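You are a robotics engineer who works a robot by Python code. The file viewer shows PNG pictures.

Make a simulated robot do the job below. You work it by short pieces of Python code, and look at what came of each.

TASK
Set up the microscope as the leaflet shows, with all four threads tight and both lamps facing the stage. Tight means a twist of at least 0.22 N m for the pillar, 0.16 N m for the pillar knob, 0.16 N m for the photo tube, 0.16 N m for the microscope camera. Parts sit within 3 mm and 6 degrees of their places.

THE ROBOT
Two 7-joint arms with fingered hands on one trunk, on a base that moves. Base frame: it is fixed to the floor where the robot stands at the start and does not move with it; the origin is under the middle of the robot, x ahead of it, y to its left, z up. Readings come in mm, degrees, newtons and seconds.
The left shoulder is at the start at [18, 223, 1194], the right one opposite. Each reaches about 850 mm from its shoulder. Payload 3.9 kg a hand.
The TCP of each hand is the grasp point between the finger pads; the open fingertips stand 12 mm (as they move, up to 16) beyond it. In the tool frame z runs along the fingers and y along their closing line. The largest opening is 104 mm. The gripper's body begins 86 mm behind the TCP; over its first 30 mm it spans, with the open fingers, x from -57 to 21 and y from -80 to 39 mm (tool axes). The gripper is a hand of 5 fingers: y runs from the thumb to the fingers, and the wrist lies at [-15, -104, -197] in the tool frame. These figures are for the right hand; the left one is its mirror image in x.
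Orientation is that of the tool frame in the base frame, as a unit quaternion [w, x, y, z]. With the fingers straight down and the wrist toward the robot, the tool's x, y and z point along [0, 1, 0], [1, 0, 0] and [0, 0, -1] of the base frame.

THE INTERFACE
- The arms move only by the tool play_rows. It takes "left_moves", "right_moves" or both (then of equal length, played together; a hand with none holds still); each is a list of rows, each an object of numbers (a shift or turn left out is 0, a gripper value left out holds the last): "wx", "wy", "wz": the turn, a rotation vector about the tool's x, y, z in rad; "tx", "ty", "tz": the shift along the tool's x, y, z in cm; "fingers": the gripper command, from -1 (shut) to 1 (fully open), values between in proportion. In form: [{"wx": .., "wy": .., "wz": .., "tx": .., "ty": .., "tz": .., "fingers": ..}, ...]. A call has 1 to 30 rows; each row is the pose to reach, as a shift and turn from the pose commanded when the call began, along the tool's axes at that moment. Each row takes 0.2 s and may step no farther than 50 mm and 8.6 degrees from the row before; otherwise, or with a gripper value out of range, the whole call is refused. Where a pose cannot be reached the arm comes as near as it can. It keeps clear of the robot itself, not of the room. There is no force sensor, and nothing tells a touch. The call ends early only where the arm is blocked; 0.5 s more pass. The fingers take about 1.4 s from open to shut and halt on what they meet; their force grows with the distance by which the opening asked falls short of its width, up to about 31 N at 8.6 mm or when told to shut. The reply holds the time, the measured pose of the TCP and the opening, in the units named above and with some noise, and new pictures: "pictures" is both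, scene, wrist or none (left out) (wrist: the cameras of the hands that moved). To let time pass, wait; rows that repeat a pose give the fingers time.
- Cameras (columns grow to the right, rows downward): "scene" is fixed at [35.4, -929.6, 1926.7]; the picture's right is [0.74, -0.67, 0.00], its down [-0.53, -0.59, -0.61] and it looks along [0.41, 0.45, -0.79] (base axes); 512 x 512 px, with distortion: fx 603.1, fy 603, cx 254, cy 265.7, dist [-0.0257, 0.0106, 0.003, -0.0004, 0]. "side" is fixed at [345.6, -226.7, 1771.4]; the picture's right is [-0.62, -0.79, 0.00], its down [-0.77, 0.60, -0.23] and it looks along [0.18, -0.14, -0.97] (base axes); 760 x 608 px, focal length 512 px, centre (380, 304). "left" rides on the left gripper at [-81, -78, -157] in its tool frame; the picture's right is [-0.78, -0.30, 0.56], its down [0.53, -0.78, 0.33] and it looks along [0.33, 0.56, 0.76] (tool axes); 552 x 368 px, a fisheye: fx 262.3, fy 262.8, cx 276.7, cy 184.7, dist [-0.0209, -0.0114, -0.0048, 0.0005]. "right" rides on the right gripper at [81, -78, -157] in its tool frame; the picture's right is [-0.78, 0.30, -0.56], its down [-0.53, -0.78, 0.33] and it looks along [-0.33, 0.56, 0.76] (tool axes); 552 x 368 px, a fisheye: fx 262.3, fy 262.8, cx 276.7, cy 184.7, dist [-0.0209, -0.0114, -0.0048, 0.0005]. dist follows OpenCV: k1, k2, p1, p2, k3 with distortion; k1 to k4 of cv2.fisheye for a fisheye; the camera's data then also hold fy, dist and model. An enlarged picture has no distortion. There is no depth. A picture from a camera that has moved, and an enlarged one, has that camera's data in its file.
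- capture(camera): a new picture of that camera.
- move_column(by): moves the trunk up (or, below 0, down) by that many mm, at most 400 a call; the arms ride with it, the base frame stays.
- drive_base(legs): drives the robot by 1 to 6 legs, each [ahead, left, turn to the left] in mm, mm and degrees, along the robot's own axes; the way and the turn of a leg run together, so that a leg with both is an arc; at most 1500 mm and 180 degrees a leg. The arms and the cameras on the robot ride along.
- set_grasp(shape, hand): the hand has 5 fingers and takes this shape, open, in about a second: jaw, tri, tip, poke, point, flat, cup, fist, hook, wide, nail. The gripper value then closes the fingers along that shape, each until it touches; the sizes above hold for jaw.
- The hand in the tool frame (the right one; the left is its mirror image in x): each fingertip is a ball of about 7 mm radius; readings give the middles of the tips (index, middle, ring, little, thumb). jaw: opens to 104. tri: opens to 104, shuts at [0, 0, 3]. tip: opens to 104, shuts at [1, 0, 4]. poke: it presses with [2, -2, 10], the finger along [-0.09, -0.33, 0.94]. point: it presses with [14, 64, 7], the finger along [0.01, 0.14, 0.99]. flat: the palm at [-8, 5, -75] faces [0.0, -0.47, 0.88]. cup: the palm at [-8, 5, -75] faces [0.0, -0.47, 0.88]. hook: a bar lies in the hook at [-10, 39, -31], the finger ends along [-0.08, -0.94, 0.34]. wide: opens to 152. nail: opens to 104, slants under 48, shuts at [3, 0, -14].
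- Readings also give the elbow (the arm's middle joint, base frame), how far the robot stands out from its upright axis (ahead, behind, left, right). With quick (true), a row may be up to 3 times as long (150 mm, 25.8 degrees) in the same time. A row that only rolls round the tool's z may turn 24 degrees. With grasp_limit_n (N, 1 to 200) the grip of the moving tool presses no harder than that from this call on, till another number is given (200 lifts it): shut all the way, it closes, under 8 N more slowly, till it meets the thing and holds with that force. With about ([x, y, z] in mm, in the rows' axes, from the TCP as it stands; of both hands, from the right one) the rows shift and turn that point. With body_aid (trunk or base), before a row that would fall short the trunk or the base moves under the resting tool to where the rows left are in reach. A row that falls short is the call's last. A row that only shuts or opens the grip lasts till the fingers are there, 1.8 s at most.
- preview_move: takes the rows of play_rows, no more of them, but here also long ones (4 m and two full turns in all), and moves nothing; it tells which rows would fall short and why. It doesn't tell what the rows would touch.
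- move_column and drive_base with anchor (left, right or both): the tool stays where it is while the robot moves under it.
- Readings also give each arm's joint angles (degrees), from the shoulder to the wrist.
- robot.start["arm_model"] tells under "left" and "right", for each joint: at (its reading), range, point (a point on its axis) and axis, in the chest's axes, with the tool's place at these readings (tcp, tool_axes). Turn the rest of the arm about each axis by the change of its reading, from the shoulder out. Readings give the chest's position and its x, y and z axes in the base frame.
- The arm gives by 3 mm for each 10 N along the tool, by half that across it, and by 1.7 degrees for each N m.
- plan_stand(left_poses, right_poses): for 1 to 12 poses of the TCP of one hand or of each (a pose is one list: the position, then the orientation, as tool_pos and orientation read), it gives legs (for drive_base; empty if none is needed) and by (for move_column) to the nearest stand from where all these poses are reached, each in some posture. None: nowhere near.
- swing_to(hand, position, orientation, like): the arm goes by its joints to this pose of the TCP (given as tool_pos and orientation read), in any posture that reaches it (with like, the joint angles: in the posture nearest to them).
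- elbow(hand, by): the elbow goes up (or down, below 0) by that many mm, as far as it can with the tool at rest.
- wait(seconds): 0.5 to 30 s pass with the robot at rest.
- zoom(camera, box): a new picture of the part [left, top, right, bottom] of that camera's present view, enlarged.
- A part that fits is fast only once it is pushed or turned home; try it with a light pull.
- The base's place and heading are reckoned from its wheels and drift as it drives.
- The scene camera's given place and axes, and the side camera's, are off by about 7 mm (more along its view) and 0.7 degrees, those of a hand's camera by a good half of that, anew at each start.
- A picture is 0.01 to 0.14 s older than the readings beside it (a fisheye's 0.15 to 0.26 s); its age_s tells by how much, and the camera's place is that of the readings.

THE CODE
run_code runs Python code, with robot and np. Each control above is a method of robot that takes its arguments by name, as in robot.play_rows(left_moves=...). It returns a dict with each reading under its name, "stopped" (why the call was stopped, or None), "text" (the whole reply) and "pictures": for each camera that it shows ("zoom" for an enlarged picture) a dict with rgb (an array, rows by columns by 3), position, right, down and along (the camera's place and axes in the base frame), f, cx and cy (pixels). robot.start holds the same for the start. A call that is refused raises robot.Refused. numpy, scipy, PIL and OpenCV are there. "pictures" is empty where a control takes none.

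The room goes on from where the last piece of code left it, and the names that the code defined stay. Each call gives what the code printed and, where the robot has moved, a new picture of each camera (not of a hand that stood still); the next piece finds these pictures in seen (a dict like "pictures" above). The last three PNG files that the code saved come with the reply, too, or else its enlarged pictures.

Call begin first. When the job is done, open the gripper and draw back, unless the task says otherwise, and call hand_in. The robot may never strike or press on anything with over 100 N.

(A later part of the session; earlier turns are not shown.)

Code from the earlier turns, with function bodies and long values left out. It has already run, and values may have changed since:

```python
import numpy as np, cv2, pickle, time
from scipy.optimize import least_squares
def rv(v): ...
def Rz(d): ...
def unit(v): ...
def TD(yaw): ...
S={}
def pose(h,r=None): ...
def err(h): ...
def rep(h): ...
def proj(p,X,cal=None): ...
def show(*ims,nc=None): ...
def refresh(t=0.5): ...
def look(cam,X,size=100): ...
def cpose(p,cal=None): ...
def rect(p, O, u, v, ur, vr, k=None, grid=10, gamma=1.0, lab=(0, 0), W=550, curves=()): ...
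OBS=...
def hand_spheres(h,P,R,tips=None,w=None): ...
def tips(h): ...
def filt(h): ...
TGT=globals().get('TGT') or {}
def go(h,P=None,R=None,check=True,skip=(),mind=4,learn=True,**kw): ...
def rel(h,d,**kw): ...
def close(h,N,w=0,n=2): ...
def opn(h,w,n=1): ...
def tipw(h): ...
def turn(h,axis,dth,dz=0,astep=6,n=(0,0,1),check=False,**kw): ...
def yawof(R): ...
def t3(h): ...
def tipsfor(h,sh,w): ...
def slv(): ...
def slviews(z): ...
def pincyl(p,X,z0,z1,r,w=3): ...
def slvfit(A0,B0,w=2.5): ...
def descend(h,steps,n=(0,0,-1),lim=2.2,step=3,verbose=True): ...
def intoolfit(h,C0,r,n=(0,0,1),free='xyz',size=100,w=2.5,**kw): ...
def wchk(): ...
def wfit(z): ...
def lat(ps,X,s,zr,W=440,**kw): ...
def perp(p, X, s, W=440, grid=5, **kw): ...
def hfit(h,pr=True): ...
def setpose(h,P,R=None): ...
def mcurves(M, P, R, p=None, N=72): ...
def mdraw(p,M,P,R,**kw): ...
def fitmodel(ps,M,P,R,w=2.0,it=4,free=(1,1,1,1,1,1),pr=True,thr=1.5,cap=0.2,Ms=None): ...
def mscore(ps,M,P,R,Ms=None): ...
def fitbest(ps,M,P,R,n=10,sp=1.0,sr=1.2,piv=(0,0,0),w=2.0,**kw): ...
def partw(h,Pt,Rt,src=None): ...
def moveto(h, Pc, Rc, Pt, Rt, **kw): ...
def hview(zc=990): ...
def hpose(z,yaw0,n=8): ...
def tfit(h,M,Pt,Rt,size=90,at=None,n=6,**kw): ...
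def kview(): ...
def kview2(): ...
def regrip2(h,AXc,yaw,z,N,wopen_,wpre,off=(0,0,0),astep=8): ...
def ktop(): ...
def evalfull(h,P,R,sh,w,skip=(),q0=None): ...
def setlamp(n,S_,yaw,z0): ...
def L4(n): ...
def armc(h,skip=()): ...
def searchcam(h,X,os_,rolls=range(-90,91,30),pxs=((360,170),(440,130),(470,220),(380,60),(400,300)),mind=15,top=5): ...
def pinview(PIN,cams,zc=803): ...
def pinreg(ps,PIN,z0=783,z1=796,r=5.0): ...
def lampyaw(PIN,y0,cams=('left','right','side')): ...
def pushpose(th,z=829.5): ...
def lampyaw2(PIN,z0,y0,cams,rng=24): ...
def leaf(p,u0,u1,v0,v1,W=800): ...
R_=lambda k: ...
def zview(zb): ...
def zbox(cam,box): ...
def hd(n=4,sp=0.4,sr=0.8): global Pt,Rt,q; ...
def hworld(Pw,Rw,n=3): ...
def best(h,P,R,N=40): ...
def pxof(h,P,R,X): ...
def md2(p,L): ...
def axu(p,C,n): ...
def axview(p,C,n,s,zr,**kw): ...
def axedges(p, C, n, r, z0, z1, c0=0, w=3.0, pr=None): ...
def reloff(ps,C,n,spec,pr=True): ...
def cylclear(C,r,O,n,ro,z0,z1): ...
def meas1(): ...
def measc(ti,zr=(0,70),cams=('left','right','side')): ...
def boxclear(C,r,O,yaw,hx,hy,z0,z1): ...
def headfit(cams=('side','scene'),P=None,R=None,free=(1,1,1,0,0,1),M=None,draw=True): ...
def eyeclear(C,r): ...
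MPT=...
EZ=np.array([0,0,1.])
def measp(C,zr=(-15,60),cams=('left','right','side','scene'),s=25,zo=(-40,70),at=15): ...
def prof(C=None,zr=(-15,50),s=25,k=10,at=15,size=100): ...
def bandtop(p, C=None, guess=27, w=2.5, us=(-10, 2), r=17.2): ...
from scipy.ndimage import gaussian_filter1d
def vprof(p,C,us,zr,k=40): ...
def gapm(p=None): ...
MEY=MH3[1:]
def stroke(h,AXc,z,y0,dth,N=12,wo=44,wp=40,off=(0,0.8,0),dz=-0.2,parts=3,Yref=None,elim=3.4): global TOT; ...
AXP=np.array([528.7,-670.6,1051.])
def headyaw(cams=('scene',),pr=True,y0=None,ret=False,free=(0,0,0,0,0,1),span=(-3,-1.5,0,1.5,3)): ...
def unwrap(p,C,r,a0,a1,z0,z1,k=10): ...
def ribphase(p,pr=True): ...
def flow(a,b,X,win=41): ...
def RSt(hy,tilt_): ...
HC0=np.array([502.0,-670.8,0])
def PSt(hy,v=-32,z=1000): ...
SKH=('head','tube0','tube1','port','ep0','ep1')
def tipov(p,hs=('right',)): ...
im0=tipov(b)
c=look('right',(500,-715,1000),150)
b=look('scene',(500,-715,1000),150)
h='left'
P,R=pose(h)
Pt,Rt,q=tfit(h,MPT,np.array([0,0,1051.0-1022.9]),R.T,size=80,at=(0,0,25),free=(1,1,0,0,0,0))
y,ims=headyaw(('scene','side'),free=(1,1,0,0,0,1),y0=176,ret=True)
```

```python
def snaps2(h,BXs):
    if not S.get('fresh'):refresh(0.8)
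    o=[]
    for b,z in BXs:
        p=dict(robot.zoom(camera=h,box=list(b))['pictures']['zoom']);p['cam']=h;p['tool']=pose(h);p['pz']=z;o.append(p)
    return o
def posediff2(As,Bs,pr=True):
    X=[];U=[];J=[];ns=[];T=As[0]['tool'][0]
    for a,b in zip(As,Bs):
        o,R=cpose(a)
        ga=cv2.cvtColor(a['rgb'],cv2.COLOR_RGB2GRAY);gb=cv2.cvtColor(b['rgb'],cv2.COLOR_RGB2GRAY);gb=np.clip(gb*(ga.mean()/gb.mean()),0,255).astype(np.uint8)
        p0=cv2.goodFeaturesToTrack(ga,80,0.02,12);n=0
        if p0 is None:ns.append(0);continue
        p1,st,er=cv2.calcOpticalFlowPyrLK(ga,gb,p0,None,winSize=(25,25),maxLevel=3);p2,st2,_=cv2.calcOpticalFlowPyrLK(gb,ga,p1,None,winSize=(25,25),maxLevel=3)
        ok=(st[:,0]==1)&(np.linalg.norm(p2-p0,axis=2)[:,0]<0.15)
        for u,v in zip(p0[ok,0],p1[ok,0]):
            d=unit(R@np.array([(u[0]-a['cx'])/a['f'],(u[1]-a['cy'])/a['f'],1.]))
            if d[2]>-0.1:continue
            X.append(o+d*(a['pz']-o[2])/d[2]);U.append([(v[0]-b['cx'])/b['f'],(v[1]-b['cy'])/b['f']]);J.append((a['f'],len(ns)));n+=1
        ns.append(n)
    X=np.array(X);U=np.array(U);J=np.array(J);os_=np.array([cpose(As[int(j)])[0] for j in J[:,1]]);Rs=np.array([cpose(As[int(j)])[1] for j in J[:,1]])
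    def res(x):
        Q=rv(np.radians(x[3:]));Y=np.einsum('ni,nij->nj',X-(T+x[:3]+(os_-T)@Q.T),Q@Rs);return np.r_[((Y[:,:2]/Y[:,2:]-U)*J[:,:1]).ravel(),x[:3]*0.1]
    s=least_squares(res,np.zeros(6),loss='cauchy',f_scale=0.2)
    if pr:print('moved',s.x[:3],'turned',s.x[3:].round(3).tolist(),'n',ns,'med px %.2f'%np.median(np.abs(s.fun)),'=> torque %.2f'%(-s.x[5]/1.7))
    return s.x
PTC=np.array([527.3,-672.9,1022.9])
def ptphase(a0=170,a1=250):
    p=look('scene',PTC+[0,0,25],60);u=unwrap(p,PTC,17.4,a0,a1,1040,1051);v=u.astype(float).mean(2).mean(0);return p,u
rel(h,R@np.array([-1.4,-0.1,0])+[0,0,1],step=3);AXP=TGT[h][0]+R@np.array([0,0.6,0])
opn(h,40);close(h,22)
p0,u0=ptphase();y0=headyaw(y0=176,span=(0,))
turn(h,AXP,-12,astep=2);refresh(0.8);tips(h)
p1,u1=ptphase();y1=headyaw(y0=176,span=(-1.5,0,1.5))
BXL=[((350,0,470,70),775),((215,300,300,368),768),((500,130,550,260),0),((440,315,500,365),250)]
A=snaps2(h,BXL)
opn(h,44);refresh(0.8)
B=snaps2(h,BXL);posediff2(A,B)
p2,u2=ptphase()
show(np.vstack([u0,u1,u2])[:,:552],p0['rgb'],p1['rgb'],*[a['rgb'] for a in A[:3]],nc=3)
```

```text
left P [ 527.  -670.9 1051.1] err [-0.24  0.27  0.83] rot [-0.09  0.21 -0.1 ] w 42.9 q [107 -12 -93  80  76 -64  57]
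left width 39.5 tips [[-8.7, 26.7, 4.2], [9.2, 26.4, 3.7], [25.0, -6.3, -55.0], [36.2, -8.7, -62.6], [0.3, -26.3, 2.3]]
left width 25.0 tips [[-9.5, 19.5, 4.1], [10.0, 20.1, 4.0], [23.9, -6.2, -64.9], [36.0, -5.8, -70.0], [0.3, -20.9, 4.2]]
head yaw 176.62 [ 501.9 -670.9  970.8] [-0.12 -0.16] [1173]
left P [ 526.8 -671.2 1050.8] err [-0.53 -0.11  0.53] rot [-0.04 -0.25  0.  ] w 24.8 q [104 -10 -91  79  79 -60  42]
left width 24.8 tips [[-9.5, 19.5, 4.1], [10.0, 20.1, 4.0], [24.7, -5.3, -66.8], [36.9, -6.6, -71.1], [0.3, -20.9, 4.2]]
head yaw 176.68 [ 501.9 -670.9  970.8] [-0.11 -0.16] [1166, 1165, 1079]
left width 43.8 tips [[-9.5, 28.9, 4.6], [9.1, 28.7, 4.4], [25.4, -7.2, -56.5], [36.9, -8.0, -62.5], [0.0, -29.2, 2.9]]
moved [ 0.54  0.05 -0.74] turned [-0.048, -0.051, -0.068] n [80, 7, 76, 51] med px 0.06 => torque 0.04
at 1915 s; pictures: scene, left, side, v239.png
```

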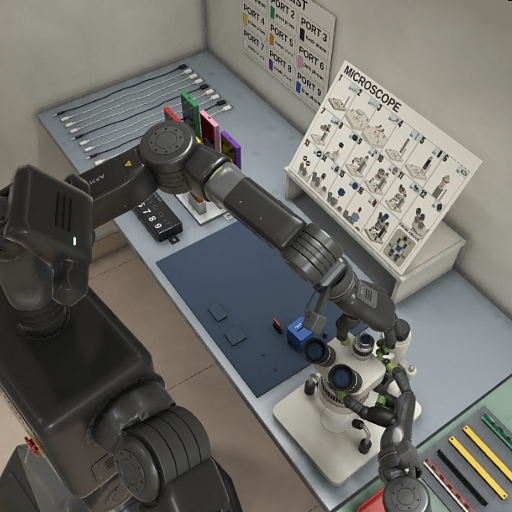

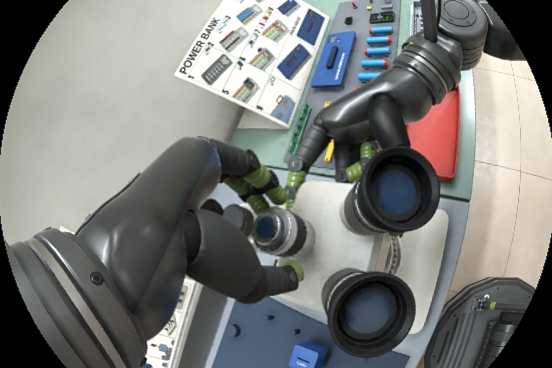

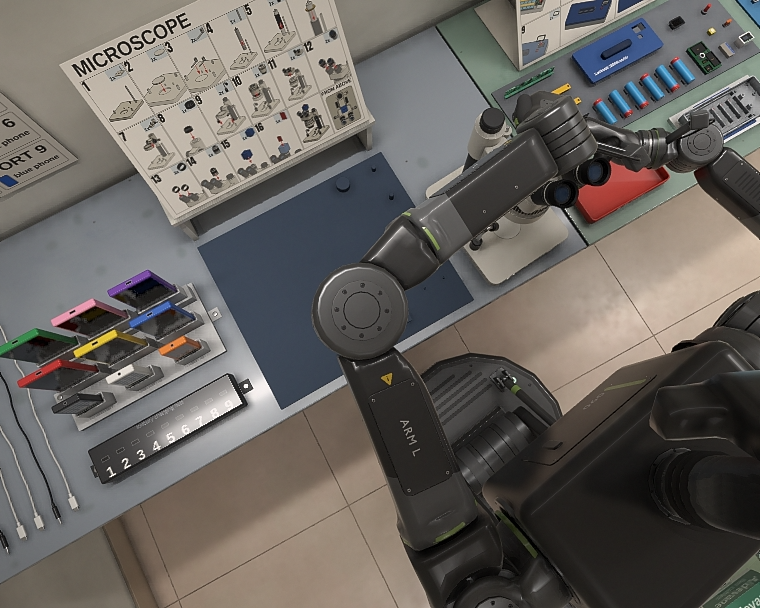

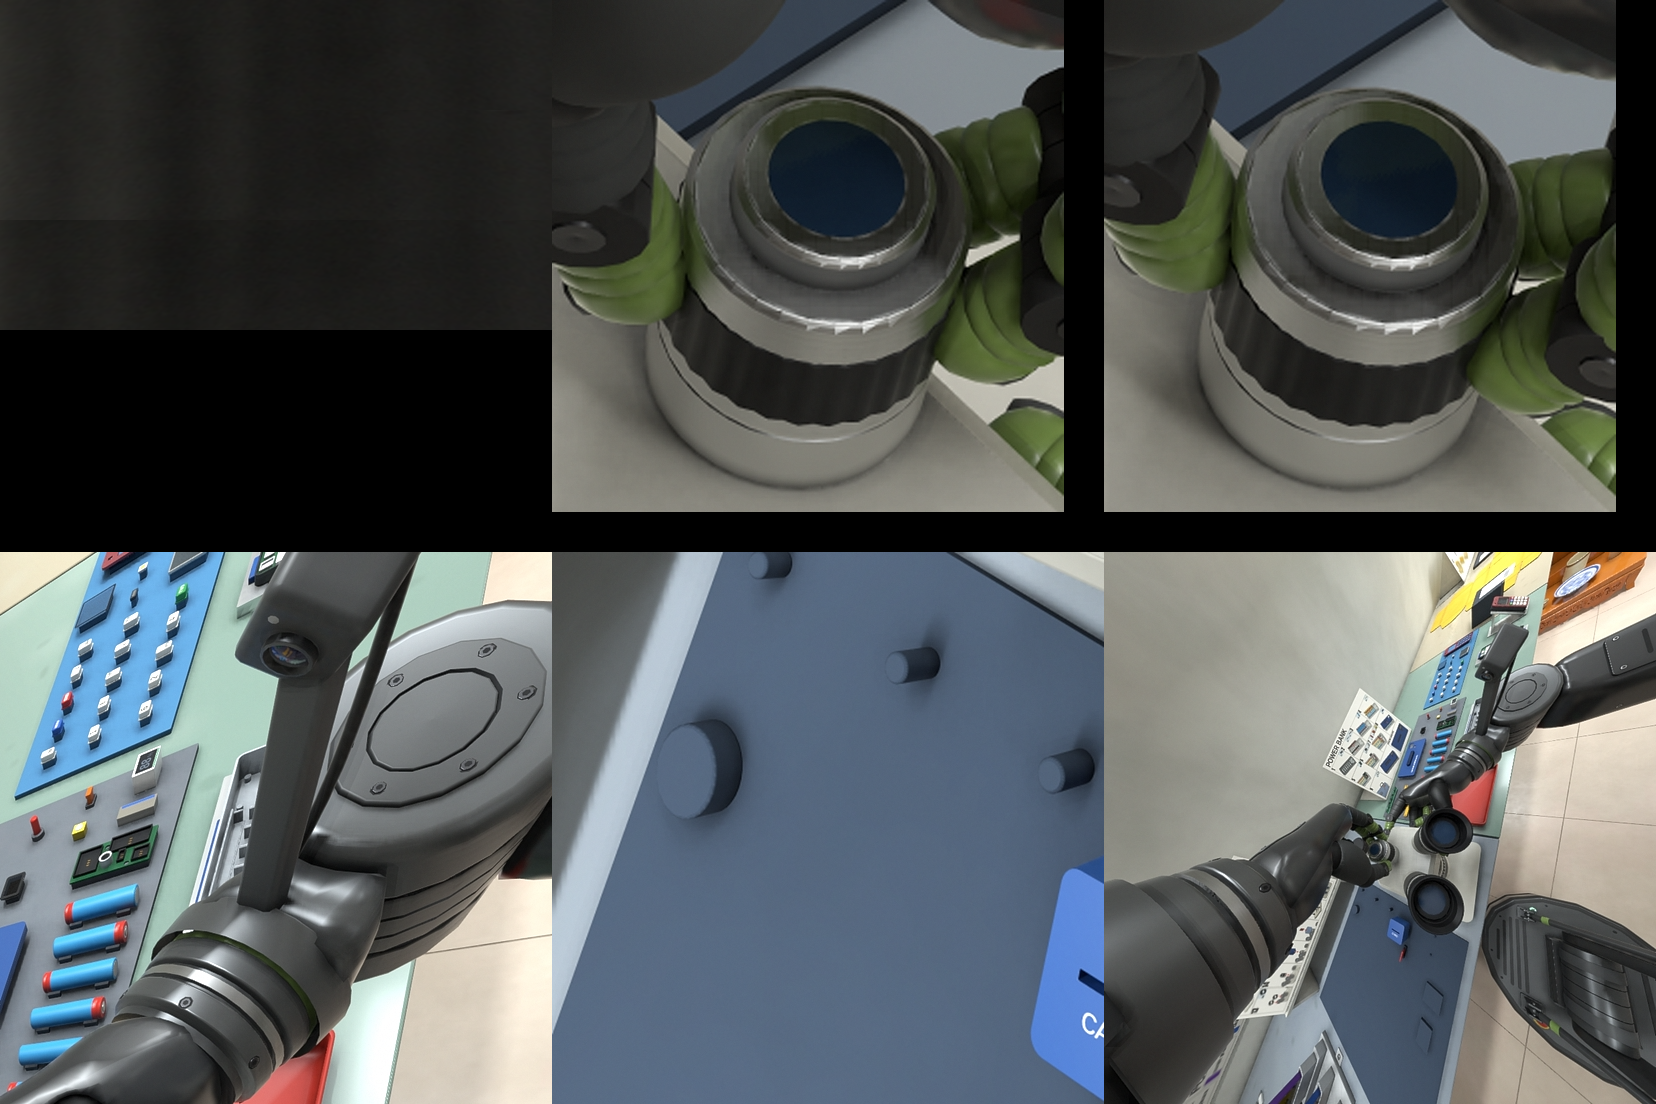

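```python
def ribsig(p,a0=175,a1=245):
    u=unwrap(p,PTC,17.4,a0,a1,1036.5,1041.5).astype(float).mean(2);v=u.mean(0);v=v/gaussian_filter1d(v,70,mode='reflect')-1;return np.arange(a0,a1,0.1)[:len(v)],v*np.hanning(len(v))
for p in (p0,p1,p2):
    a,v=ribsig(p);sp=[(abs((v*np.exp(1j*np.radians(a*n))).sum()),n) for n in range(12,50)];n=max(sp)[1]
    print(n,round(max(sp)[0],1),[round(np.degrees(np.angle((v*np.exp(1j*np.radians(a*m))).sum()))/m,2) for m in (24,28,30,32)])
show(*[unwrap(p,PTC,17.4,150,270,1032,1056) for p in (p0,p1,p2)],nc=1)
```

```text
31 15.7 [np.float64(4.17), np.float64(-4.48), np.float64(-2.11), np.float64(-0.07)]
31 16.5 [np.float64(3.83), np.float64(-4.61), np.float64(-2.21), np.float64(-0.17)]
31 16.0 [np.float64(4.26), np.float64(-4.68), np.float64(-2.32), np.float64(-0.27)]
at 1915 s; pictures: v240.png
```

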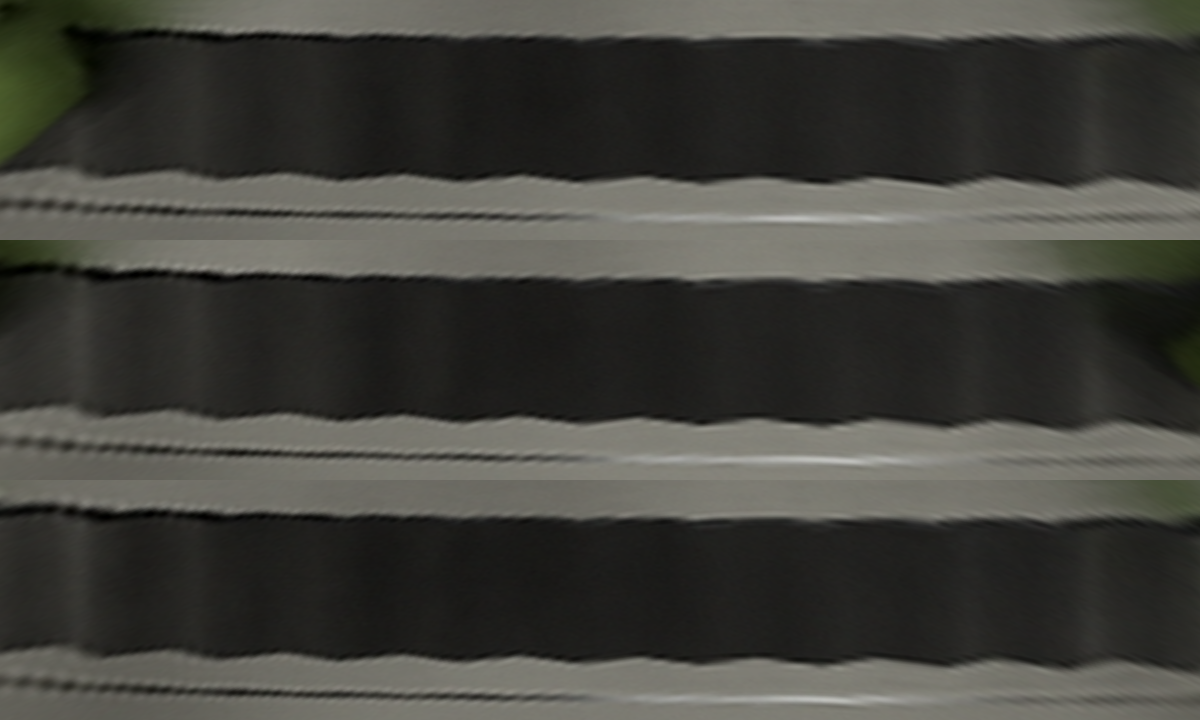

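```python
def ribph(a0=180,a1=240):
    p=look('scene',PTC+[0,0,25],60);a,v=ribsig(p,a0,a1);return np.degrees(np.angle((v*np.exp(1j*np.radians(a*30))).sum()))/30
def wind(h,AXc,n,step=4,stoplag=9,ph=ribph,per=12):
    f0=ph();tube=0;lags=[]
    for i in range(n):
        turn(h,AXc,-step,astep=2,verbose=False);refresh(0.5);f=ph();d=(f-f0+per*0.7)%per-per*0.7;f0=f;tube+=d
        e,w=err(h);T=np.array(S['r'][h+'_fingertips']);lag=(i+1)*step+tube
        print('hand',(i+1)*step,'part %.1f'%-tube,'lag %.1f'%lag,'err',e.round(1),'rot',w.round(2),'thumb',T[4],T[0,0],T[1,0])
        if lag>stoplag:return True
    return False
turn(h,AXP,20,astep=6);opn(h,40);close(h,22)
tight=wind(h,AXP,14);headyaw(y0=176,span=(-1.5,0,1.5))
```

```text
left P [ 525.3 -672.6 1050.2] err [-1.89 -1.36 -0.07] rot [-0.05 -0.16 -0.05] w 43.4 q [108 -14 -93  79  72 -68  67]
left width 39.9 tips [[-8.7, 27.5, 4.1], [9.4, 27.1, 3.7], [25.5, -7.6, -55.1], [36.7, -8.1, -62.2], [0.8, -27.5, 3.8]]
left width 24.9 tips [[-9.7, 19.4, 3.8], [9.0, 19.6, 4.6], [25.4, -5.0, -65.2], [36.8, -6.2, -70.1], [0.6, -20.9, 3.4]]
hand 4 part 4.0 lag -0.0 err [-1.7 -1.9 -0.2] rot [ 0.21  0.1  -0.05] thumb [  0.6 -20.9   3.4] -9.7 9.0
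hand 8 part 6.3 lag 1.7 err [-2.2 -1.4 -0.3] rot [-0.05  0.1  -0.1 ] thumb [  0.1 -20.3   2.3] -9.4 9.0
hand 12 part 8.1 lag 3.9 err [-1.8 -1.3 -0.2] rot [0.06 0.15 0.05] thumb [ -1.5 -21.4   2.8] -7.8 9.0
hand 16 part 11.4 lag 4.6 err [-1.8 -1.3 -0.3] rot [0.   0.   0.24] thumb [ -1.5 -21.4   2.8] -7.8 9.0
hand 20 part 14.9 lag 5.1 err [-1.8 -1.1 -0.3] rot [-0.11 -0.04  0.25] thumb [  0.6 -21.7   2.8] -7.8 9.0
hand 24 part 17.9 lag 6.1 err [-1.8 -1.1 -0.3] rot [-0.16 -0.28  0.16] thumb [  0.6 -21.7   2.8] -7.8 10.3
hand 28 part 21.2 lag 6.8 err [-1.7 -1.4 -0.3] rot [-0.06 -0.25  0.24] thumb [  0.6 -21.7   2.8] -7.8 10.3
hand 32 part 24.0 lag 8.0 err [-1.8 -1.5 -0.3] rot [-0.04 -0.36  0.6 ] thumb [  0.6 -21.7   2.8] -7.8 10.3
hand 36 part 26.5 lag 9.5 err [-1.9 -1.9 -0.3] rot [ 0.25 -0.07  0.39] thumb [  0.6 -21.7   2.8] -7.7 10.3
head yaw 176.11 [ 501.9 -670.9  970.8] [-0.12 -0.15] [1203, 1193, 1188]
at 1931 s; pictures: scene, left, side, 2828_zoom.png, 2831_zoom.png, 2832_zoom.png
```

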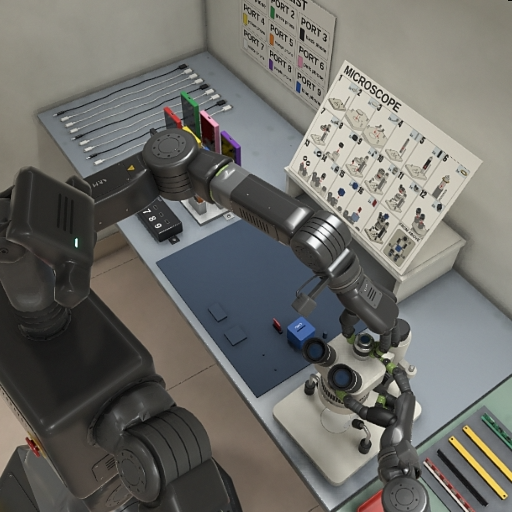

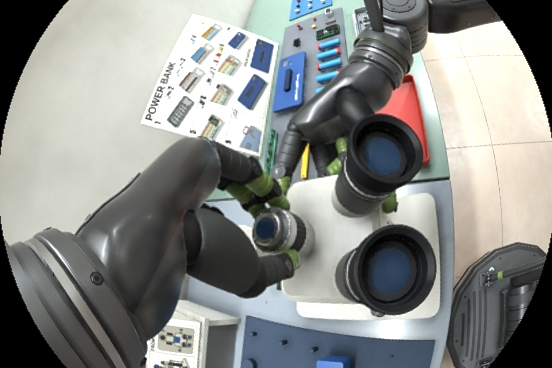

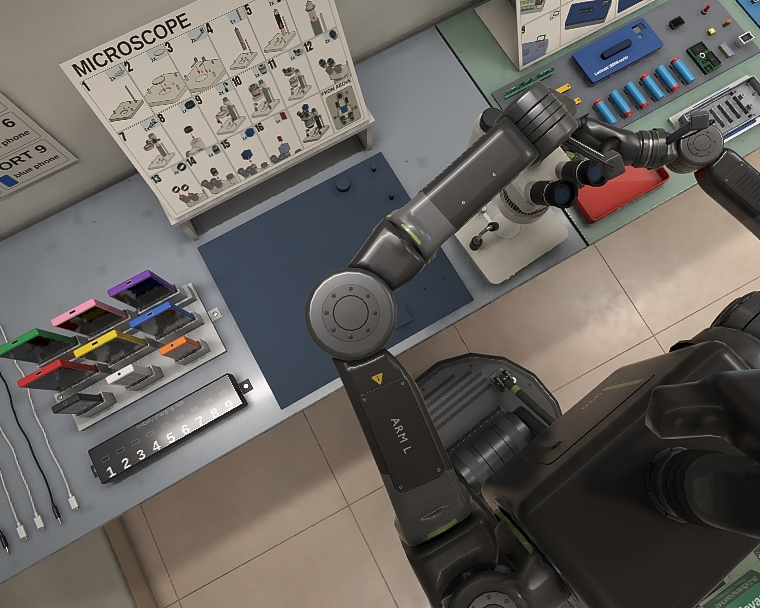

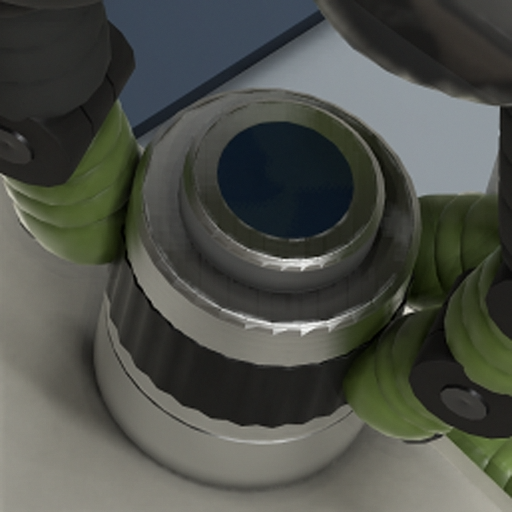

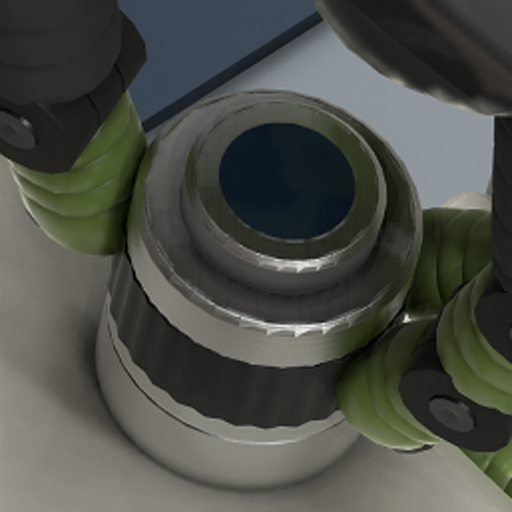

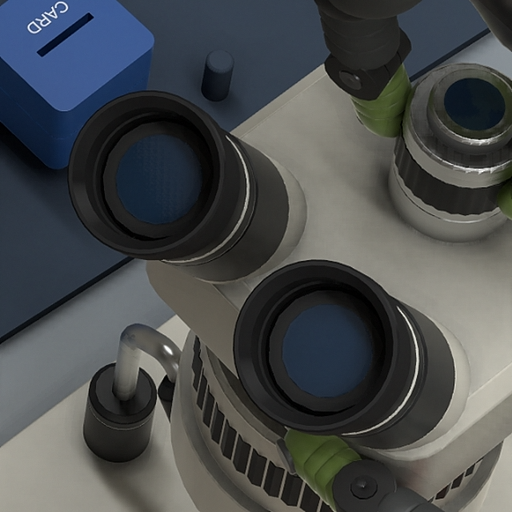

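```python
BXL=[((272,0,360,100),775),((240,318,340,368),770),((335,320,435,368),768),((455,245,510,320),200)]
f0=ribph()
A=snaps2(h,BXL)
opn(h,44);refresh(0.8)
B=snaps2(h,BXL);posediff2(A,B);posediff2(A[:3],B[:3]);print('tube sprang back',ribph()-f0)
headyaw(y0=176,span=(-1.5,0,1.5))
show(*[cv2.resize(a['rgb'],(400,400)) for a in A],nc=4)
```

```text
left width 43.4 tips [[-8.5, 29.1, 4.5], [9.6, 29.1, 4.3], [25.1, -5.9, -57.5], [35.8, -7.9, -63.2], [-0.6, -30.8, 2.9]]
moved [-0.42  0.02  0.1 ] turned [0.095, 0.04, -0.517] n [67, 13, 18, 35] med px 0.06 => torque 0.30
moved [-0.41  0.03  0.09] turned [0.093, 0.042, -0.517] n [67, 13, 18] med px 0.05 => torque 0.30
tube sprang back -10.689314782690772
head yaw 176.47 [ 501.9 -670.9  970.8] [-0.12 -0.15] [1146, 1144, 1130]
at 1933 s; pictures: scene, left, side, v241.png
```

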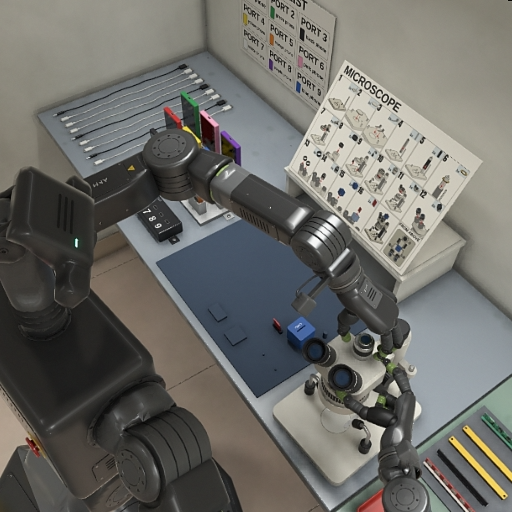

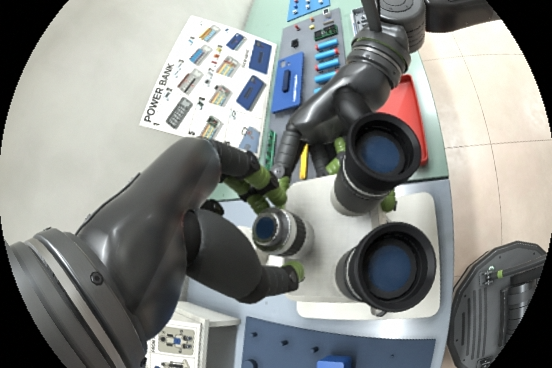

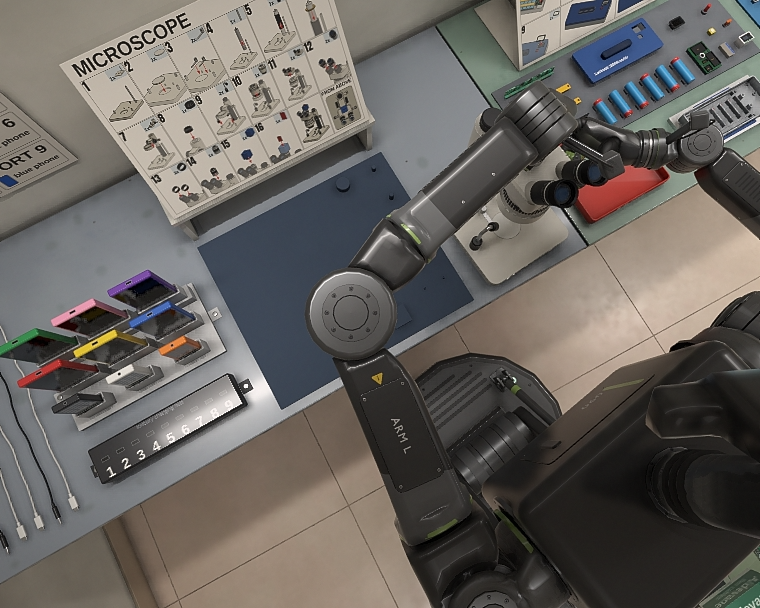

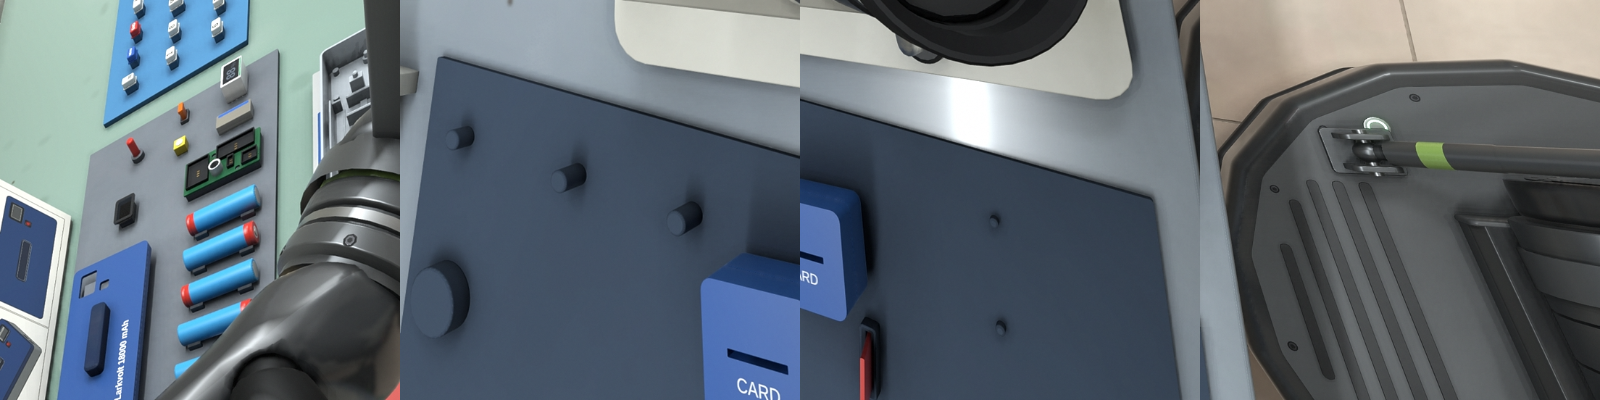

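```python
rel(h,(0,0,60),step=10)
OBS['ptube2']=(PTC[0],PTC[1],18,1022,1067);OBS.pop('port')
go(h,(560,-520,1130),TD(-60),step=20)
RS=TGT['right'][1];PS=TGT['right'][0].copy()
opn('right',104)
y=headyaw(('scene','side'),free=(1,1,0,0,0,1),y0=176)
go('right',PS-RS[:,2]*40,RS,step=8,skip=SKH)
go('right',PS-RS[:,2]*110,RS,step=14,skip=SKH)
go(h,(575,-440,960),TD(-60),step=25)
refresh(0.6)
MH4=[('c',(-26,0,96.1),7.9,(0,0,1),'face')]+MEY
P2,R2,ims=headfit(M=MH4)
CAM0=np.array([588.8,-485.1,790])
a=look('left',CAM0,100);b=look('scene',CAM0,100)
show(ims[0],a['rgb'],b['rgb'],nc=2)
```

```text
left P [ 525.1 -670.9 1109.9] err [-2.38  0.11 -0.37] rot [-0.11 -0.02  0.04] w 42.9 q [107 -10 -85  72  94 -61  15]
left P [ 558.7 -520.1 1129.7] err [-1.3 -0.1 -0.3] rot [-0.11 -0.03  0.02] w 42.9 q [110  15 -85  93  94 -63  22]
right width 96.5 tips [[8.6, 58.1, 3.4], [-8.9, 59.3, 4.1], [-24.8, -6.9, -55.1], [-35.8, -8.3, -62.1], [-0.3, -58.8, 0.1]]
head yaw 176.15 [ 501.5 -671.1  970.8] [-0.12 -0.15] [2115, 2097, 2068, 1900, 1440]
right P [ 496.4 -738.4 1007. ] err [-1.29  1.18 -0.31] rot [ 0.08 -0.04  0.27] w 96.5 q [-25  56  27 108 135 -49   7]
right P [ 493.1 -809.  1018.7] err [ 0.22 -0.65 -0.77] rot [ 0.08 -0.04  0.27] w 96.5 q [-25  57  33  97 140 -61   4]
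left P [ 576.6 -440.3  961.6] err [ 1.6 -0.3  1.6] rot [-0.    0.    0.02] w 42.9 q [ 95  29 -97 104  79 -48  20]
scores [2892, 2891, 2890, 2889, 2889]
model [ 501.55 -671.34  970.38] tilt [-0.12 -0.15] yaw 175.91 med 0.19 N 879 in 553
at 1960 s; pictures: scene, right, left, side, v242.png
```

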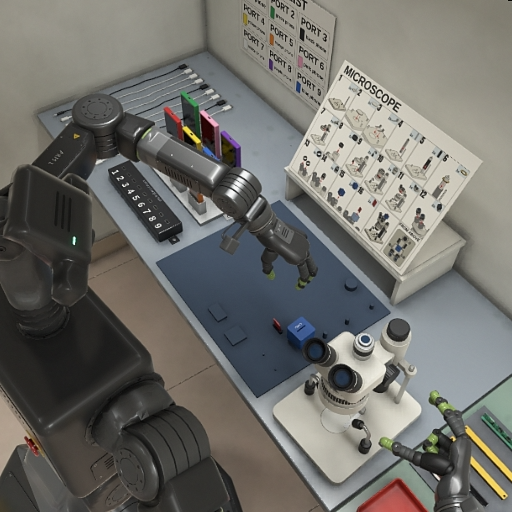

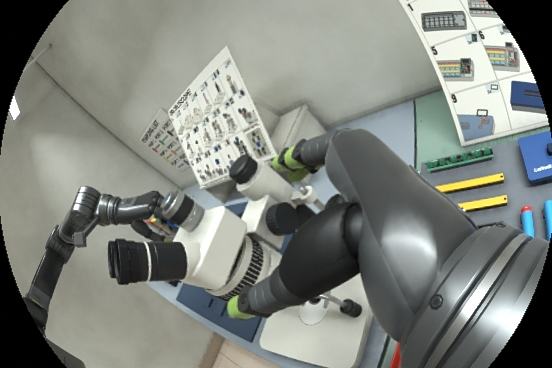

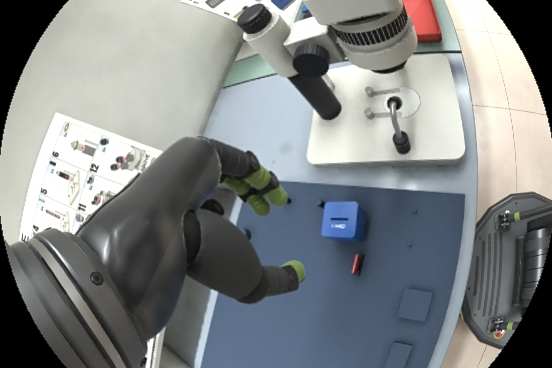

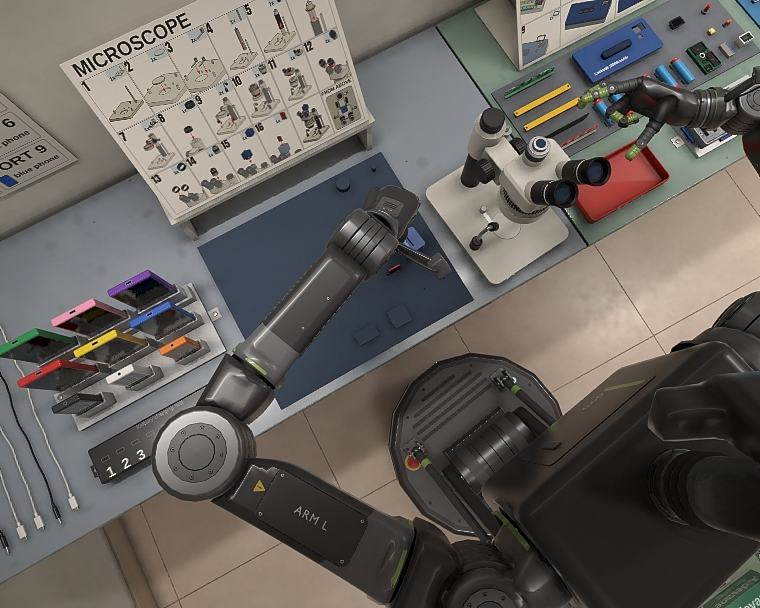

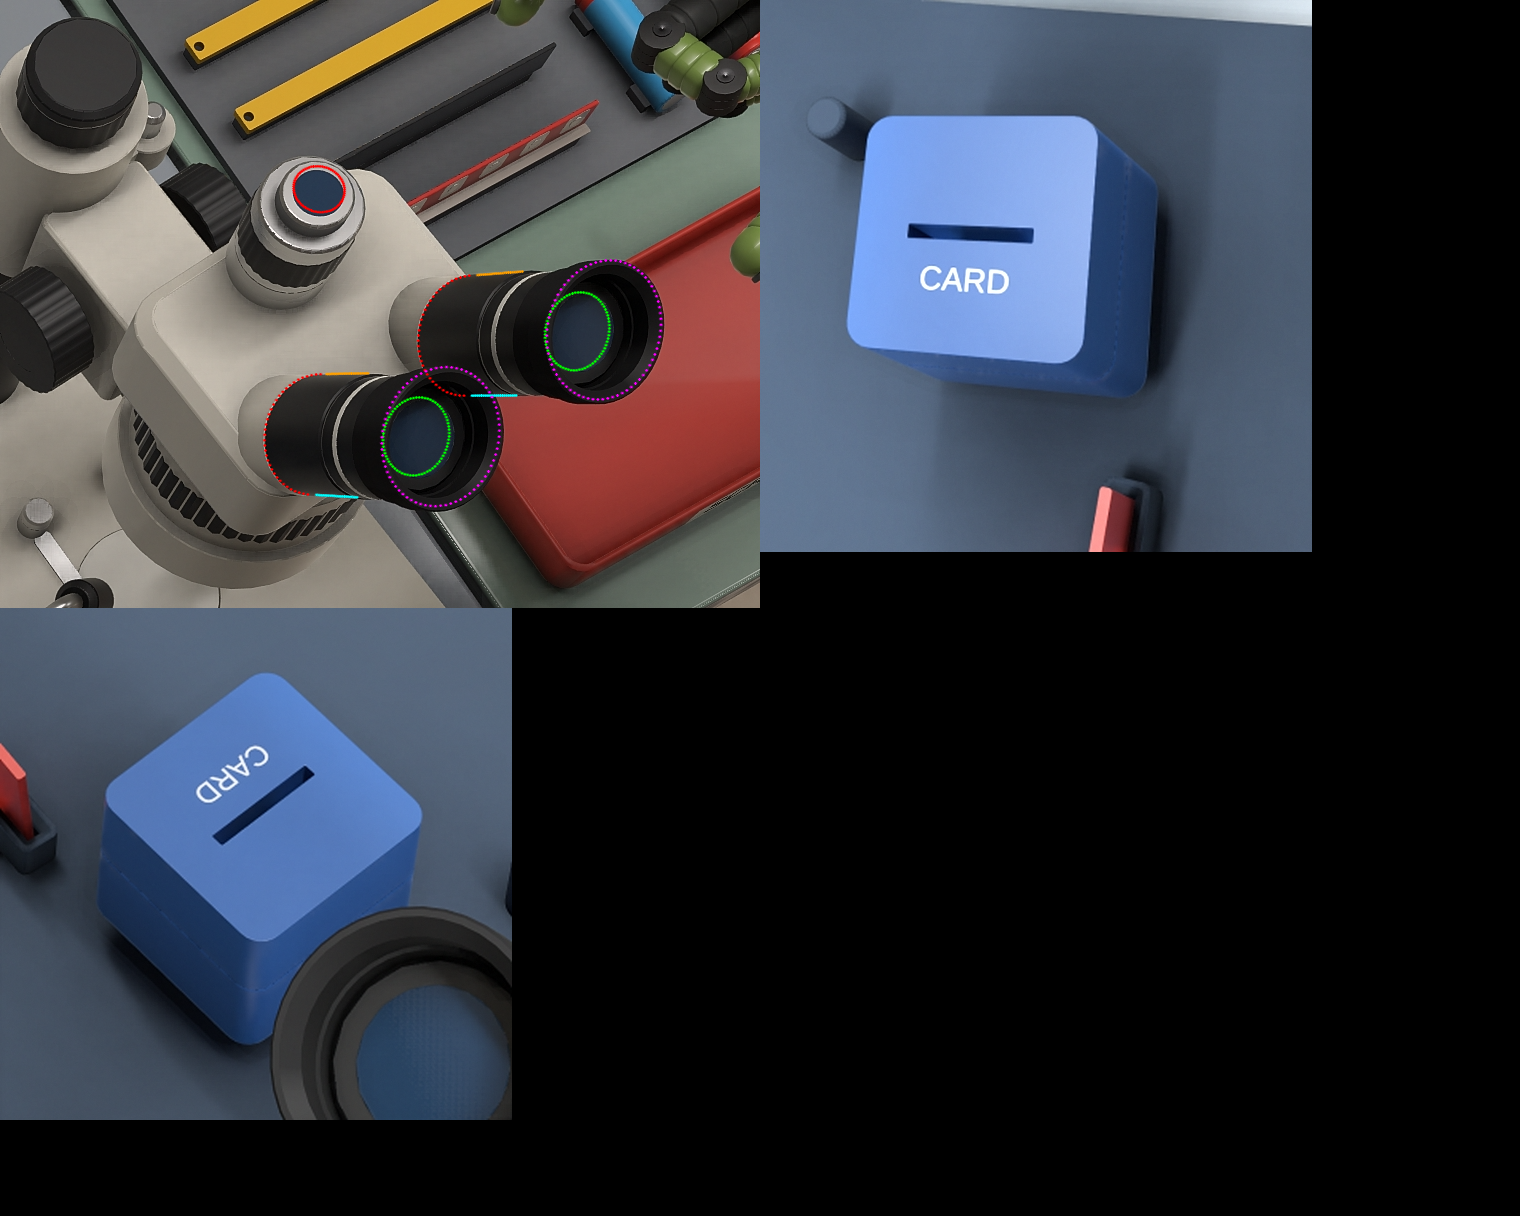

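```python
HW,HWR=P2,R2
def mcam(hw=23,sl=12.5,sw=1.4):
    M=[('l',(-17,s*hw,0),(17,s*hw,0)) for s in (1,-1)]+[('l',(s*hw,-17,0),(s*hw,17,0)) for s in (1,-1)]
    M+=[('l',(-sl+1,s*sw,0),(sl-1,s*sw,0)) for s in (1,-1)]
    return M
MCA=mcam()
Pc,Rc=fitbest([a,b],MCA,np.array([588.8,-485.1,811.]),Rz(-2),free=(1,1,1,0,0,1))
def fv(p,P,R,s=30,**kw):return rect(p,P,R[:,0],R[:,1],(-s,s),(-s,s),grid=5,**kw)
show(fv(a,Pc,Rc),fv(b,Pc,Rc),rect(b,Pc-Rc[:,0]*23,-Rc[:,1],EZ,(-30,30),(-55,5),grid=5),nc=3)
for yaw in (-92,-2):
    C,r=hand_spheres(h,Pc-[0,0,12],TD(yaw),tipsfor(h,'tri',58));print(yaw,boxclear(C,r,(570,-430.4),-2,2,14,764,798).min(),evalfull(h,Pc-[0,0,12],TD(yaw),'tri',58,skip=('cam','card')))
```

```text
scores [995, 995, 994, 994, 993, 993]
model [ 588.48 -485.18  812.74] tilt [0. 0.] yaw -1.86 med 0.05 N 293 in 267
-92 11.229022084303768 ([(24.9, 'table'), (37.4, 'base')], 37, [70, 14, -89, 72, 96, -50, -43], (182.3, 'shelf'))
-2 32.88532285008894 ([(16.0, 'head'), (24.9, 'table')], 31, [66, 8, -92, 90, 27, -81, 87], (95.2, 'head'))
at 1960 s; pictures: v243.png
```

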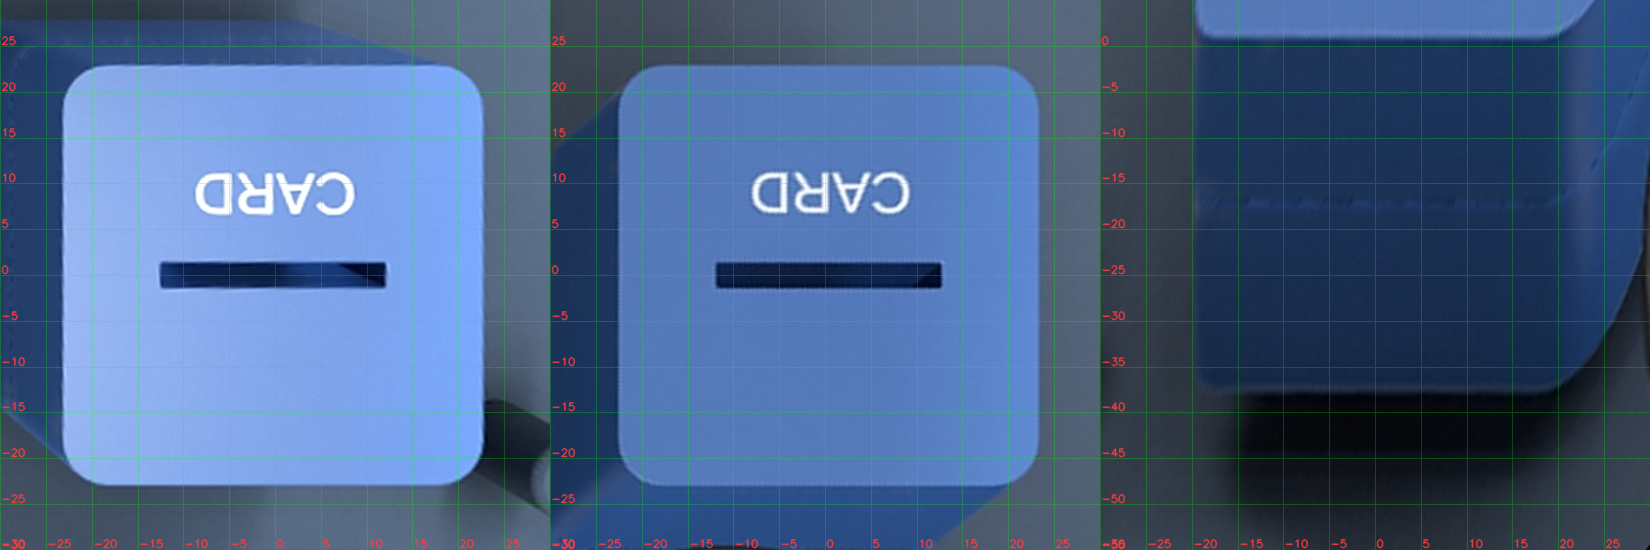

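```python
Pc=np.array([588.5,-485.2,812.3]);yg=-91.86
opn(h,60)
go(h,Pc+[0,0,50],TD(yg),step=18)
go(h,Pc+[0,0,15],TD(yg),step=10,skip=('cam',))
P,R=pose(h);Pt,Rt,q0=tfit(h,MCA,R.T@(Pc-P),R.T@Rc,size=90,free=(1,1,0,0,0,1))
assert abs(Pt[0])<3 and abs(Pt[1])<3
go(h,Pc+[0,0,-12],TD(yg),step=7,skip=('cam','card'))
P,R=pose(h);Pt,Rt,q=tfit(h,MCA,np.array([0,0,-12.]),R.T@Rc,size=90,free=(1,1,1,0,0,1))
show(mdraw(q,MCA,Pt,Rt),look('scene',Pc,110)['rgb'])
```

```text
left width 58.4 tips [[-7.9, 36.0, 4.6], [9.7, 36.4, 4.2], [24.9, -7.3, -54.7], [36.3, -8.7, -62.4], [0.3, -37.3, 3.1]]
left P [ 588.6 -484.8  862.8] err [0.1 0.4 0.5] rot [-0.12 -0.11  0.14] w 58.4 q [ 79  16 -92  79 101 -50 -38]
left P [ 588.3 -485.3  826.8] err [-0.2 -0.1 -0.5] rot [-0.12 -0.11  0.14] w 58.4 q [ 76  15 -94  76 100 -48 -41]
scores [427, 427, 427, 427, 427, 427]
model [ 0.91 -0.39 14.5 ] tilt [-0.12 -0.11] yaw -0.03 med 0.05 N 148 in 143
left P [ 588.7 -486.2  798.6] err [ 0.2 -1.  -1.7] rot [-0.12 -0.23  0.14] w 58.4 q [ 73  14 -94  73 100 -46 -44]
scores [409, 409, 409, 409, 409, 409]
model [  0.37  -0.26 -13.25] tilt [-0.23 -0.11] yaw 0.05 med 0.03 N 128 in 128
at 1975 s; pictures: scene, left, side, v244.png
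```

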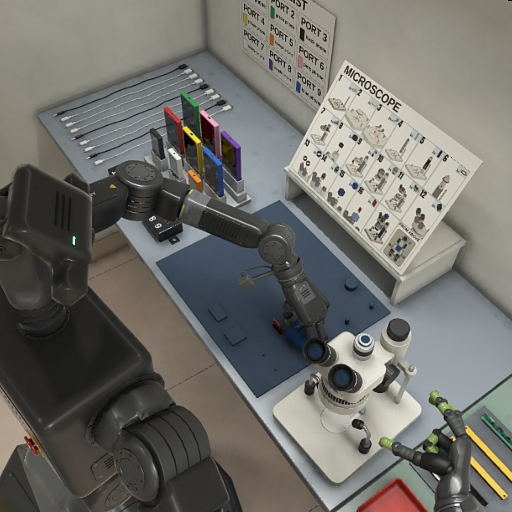

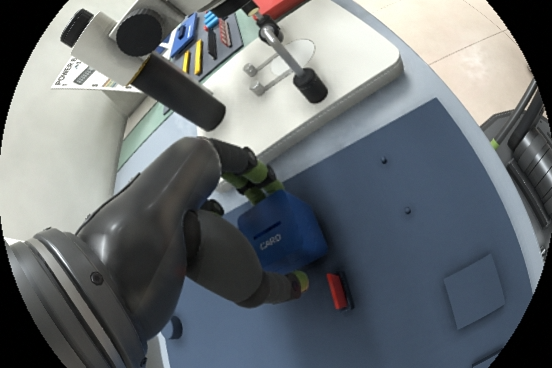

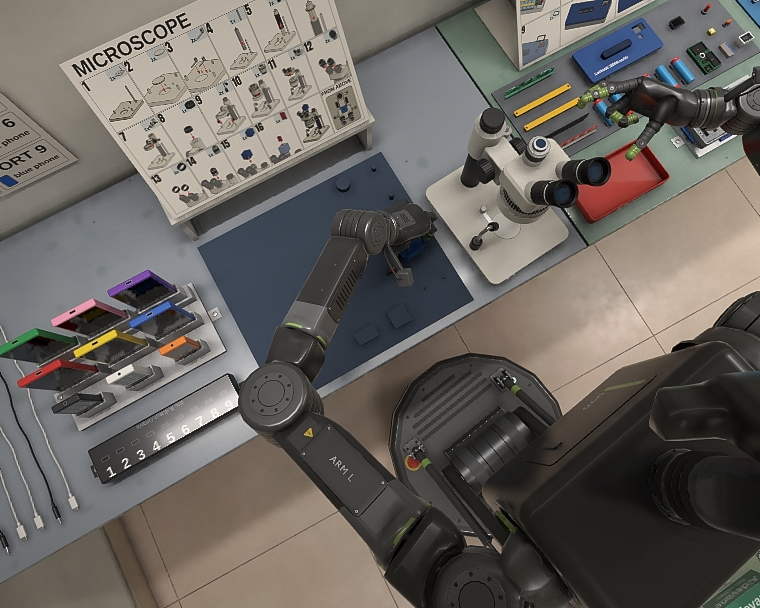

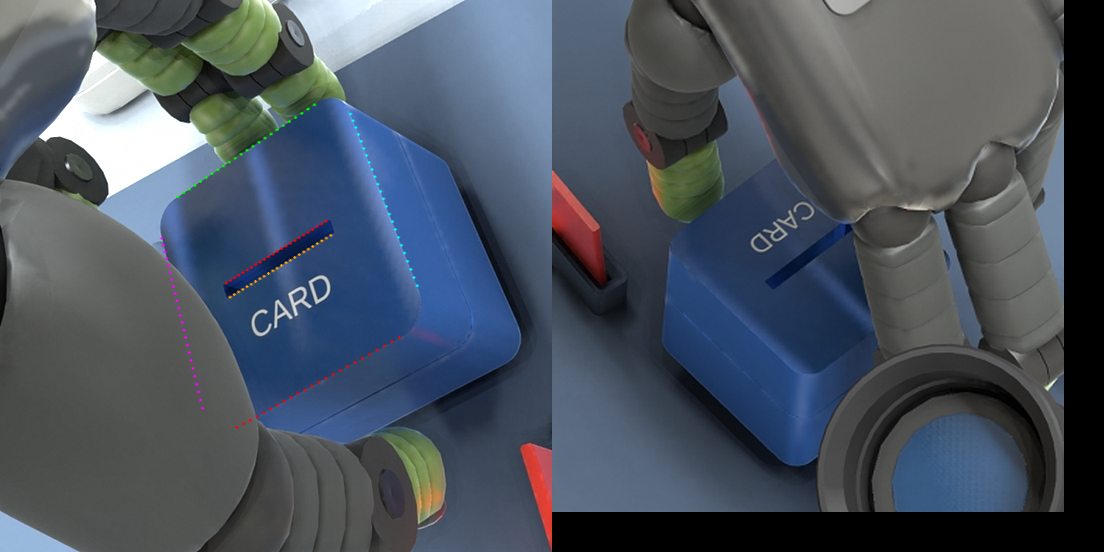

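```python
opn(h,52);close(h,14)
rel(h,(0,0,12),step=6);rel(h,(0,0,60),step=14);OBS.pop('cam')
refresh(0.6);tips(h)
MCA2=MCA+[('l',(-23,-17,-38),(-23,17,-38))]
Pt2,Rt2,q2=tfit(h,MCA2,Pt,Rt,size=100,at=(0,0,-12),free=(1,1,1,1,1,1))
Pt,Rt=Pt2,Rt2
assert S['r']['left_gripper_width']>38
go('right',TGT['right'][0]+[10,0,-35],RS,mind=15)
go(h,(600,-460,1000),TD(-80),step=20)
go(h,(570,-500,1180),TD(-45),step=20)
PT2=HW+HWR@np.array([-26,0,96.1]);print(PT2)
go(h,(PT2[0],PT2[1],1160),TD(-22),step=18)
RI=TD(-22)
mb=Pt+Rt@np.array([0,0,-48.]);print('mount bottom in tool',mb)
go(h,PT2+[0,0,14]-RI@mb,RI,step=10)
armc(h);refresh(0.8)
ps=measp(PT2,cams=('left','right','scene'),zr=(-25,70),zo=(-50,80),s=28)
```

```text
left width 51.7 tips [[-8.7, 33.7, 4.5], [8.8, 33.0, 3.6], [24.9, -7.3, -54.7], [36.3, -8.7, -62.4], [-0.2, -31.0, 3.0]]
left width 39.6 tips [[-8.4, 27.0, 3.6], [9.2, 26.8, 4.0], [24.9, -5.6, -64.8], [37.3, -7.1, -69.8], [0.2, -28.9, 2.8]]
left P [ 588.4 -485.7  812.2] err [-0.1 -0.5 -0.1] rot [-0.12 -0.11  0.14] w 39.5 q [ 75  15 -95  74 101 -46 -42]
left P [ 587.1 -485.2  871.3] err [-1.4  0.  -1. ] rot [ 0.46  0.11 -0.09] w 39.5 q [ 80  16 -92  79 101 -51 -37]
left width 39.5 tips [[-8.4, 27.0, 3.6], [9.2, 26.8, 4.0], [25.7, -5.3, -65.2], [37.1, -5.8, -71.1], [0.2, -28.9, 2.8]]
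scores [466, 466, 465, 465, 465, 462]
model [  0.81  -0.49 -12.4 ] tilt [-1.48  0.52] yaw 0.43 med 0.04 N 150 in 144
right P [ 504.  -809.1  984.3] err [ 1.12 -0.75 -0.17] rot [-0.03  0.38 -0.23] w 96.5 q [-20  56  26  93 139 -61   0]
left P [ 600.6 -461.8 1001.1] err [ 0.6 -1.8  1.1] rot [-0.02  0.23 -0.48] w 39.8 q [ 93  22 -89  88 102 -56 -18]
left P [ 569.5 -501.8 1179.1] err [-0.5 -1.8 -0.9] rot [ 0.12  0.3  -0.08] w 39.8 q [120  15 -90  91  97 -66  36]
[ 527.28 -673.45 1066.53]
left P [ 527.2 -674.2 1159.8] err [-0.08 -0.75 -0.2 ] rot [-0.06 -0.32 -0.02] w 39.6 q [125 -18 -92  68  89 -75  69]
mount bottom in tool [-0.43 -0.06 35.58]
left P [ 526.8 -673.7 1114.7] err [-0.7  -0.62 -1.42] rot [ 0.35  0.1  -0.02] w 39.6 q [120 -18 -93  72  84 -74  73]
arm clear [(169.6, 'ep1'), (174.8, 'ep0')]
left [ 0.43 -0.9   0.  ]
right [ 0.93 -0.37  0.  ]
scene [ 0.47 -0.89  0.  ]
at 2003 s; pictures: scene, right, left, side, v245.png
```

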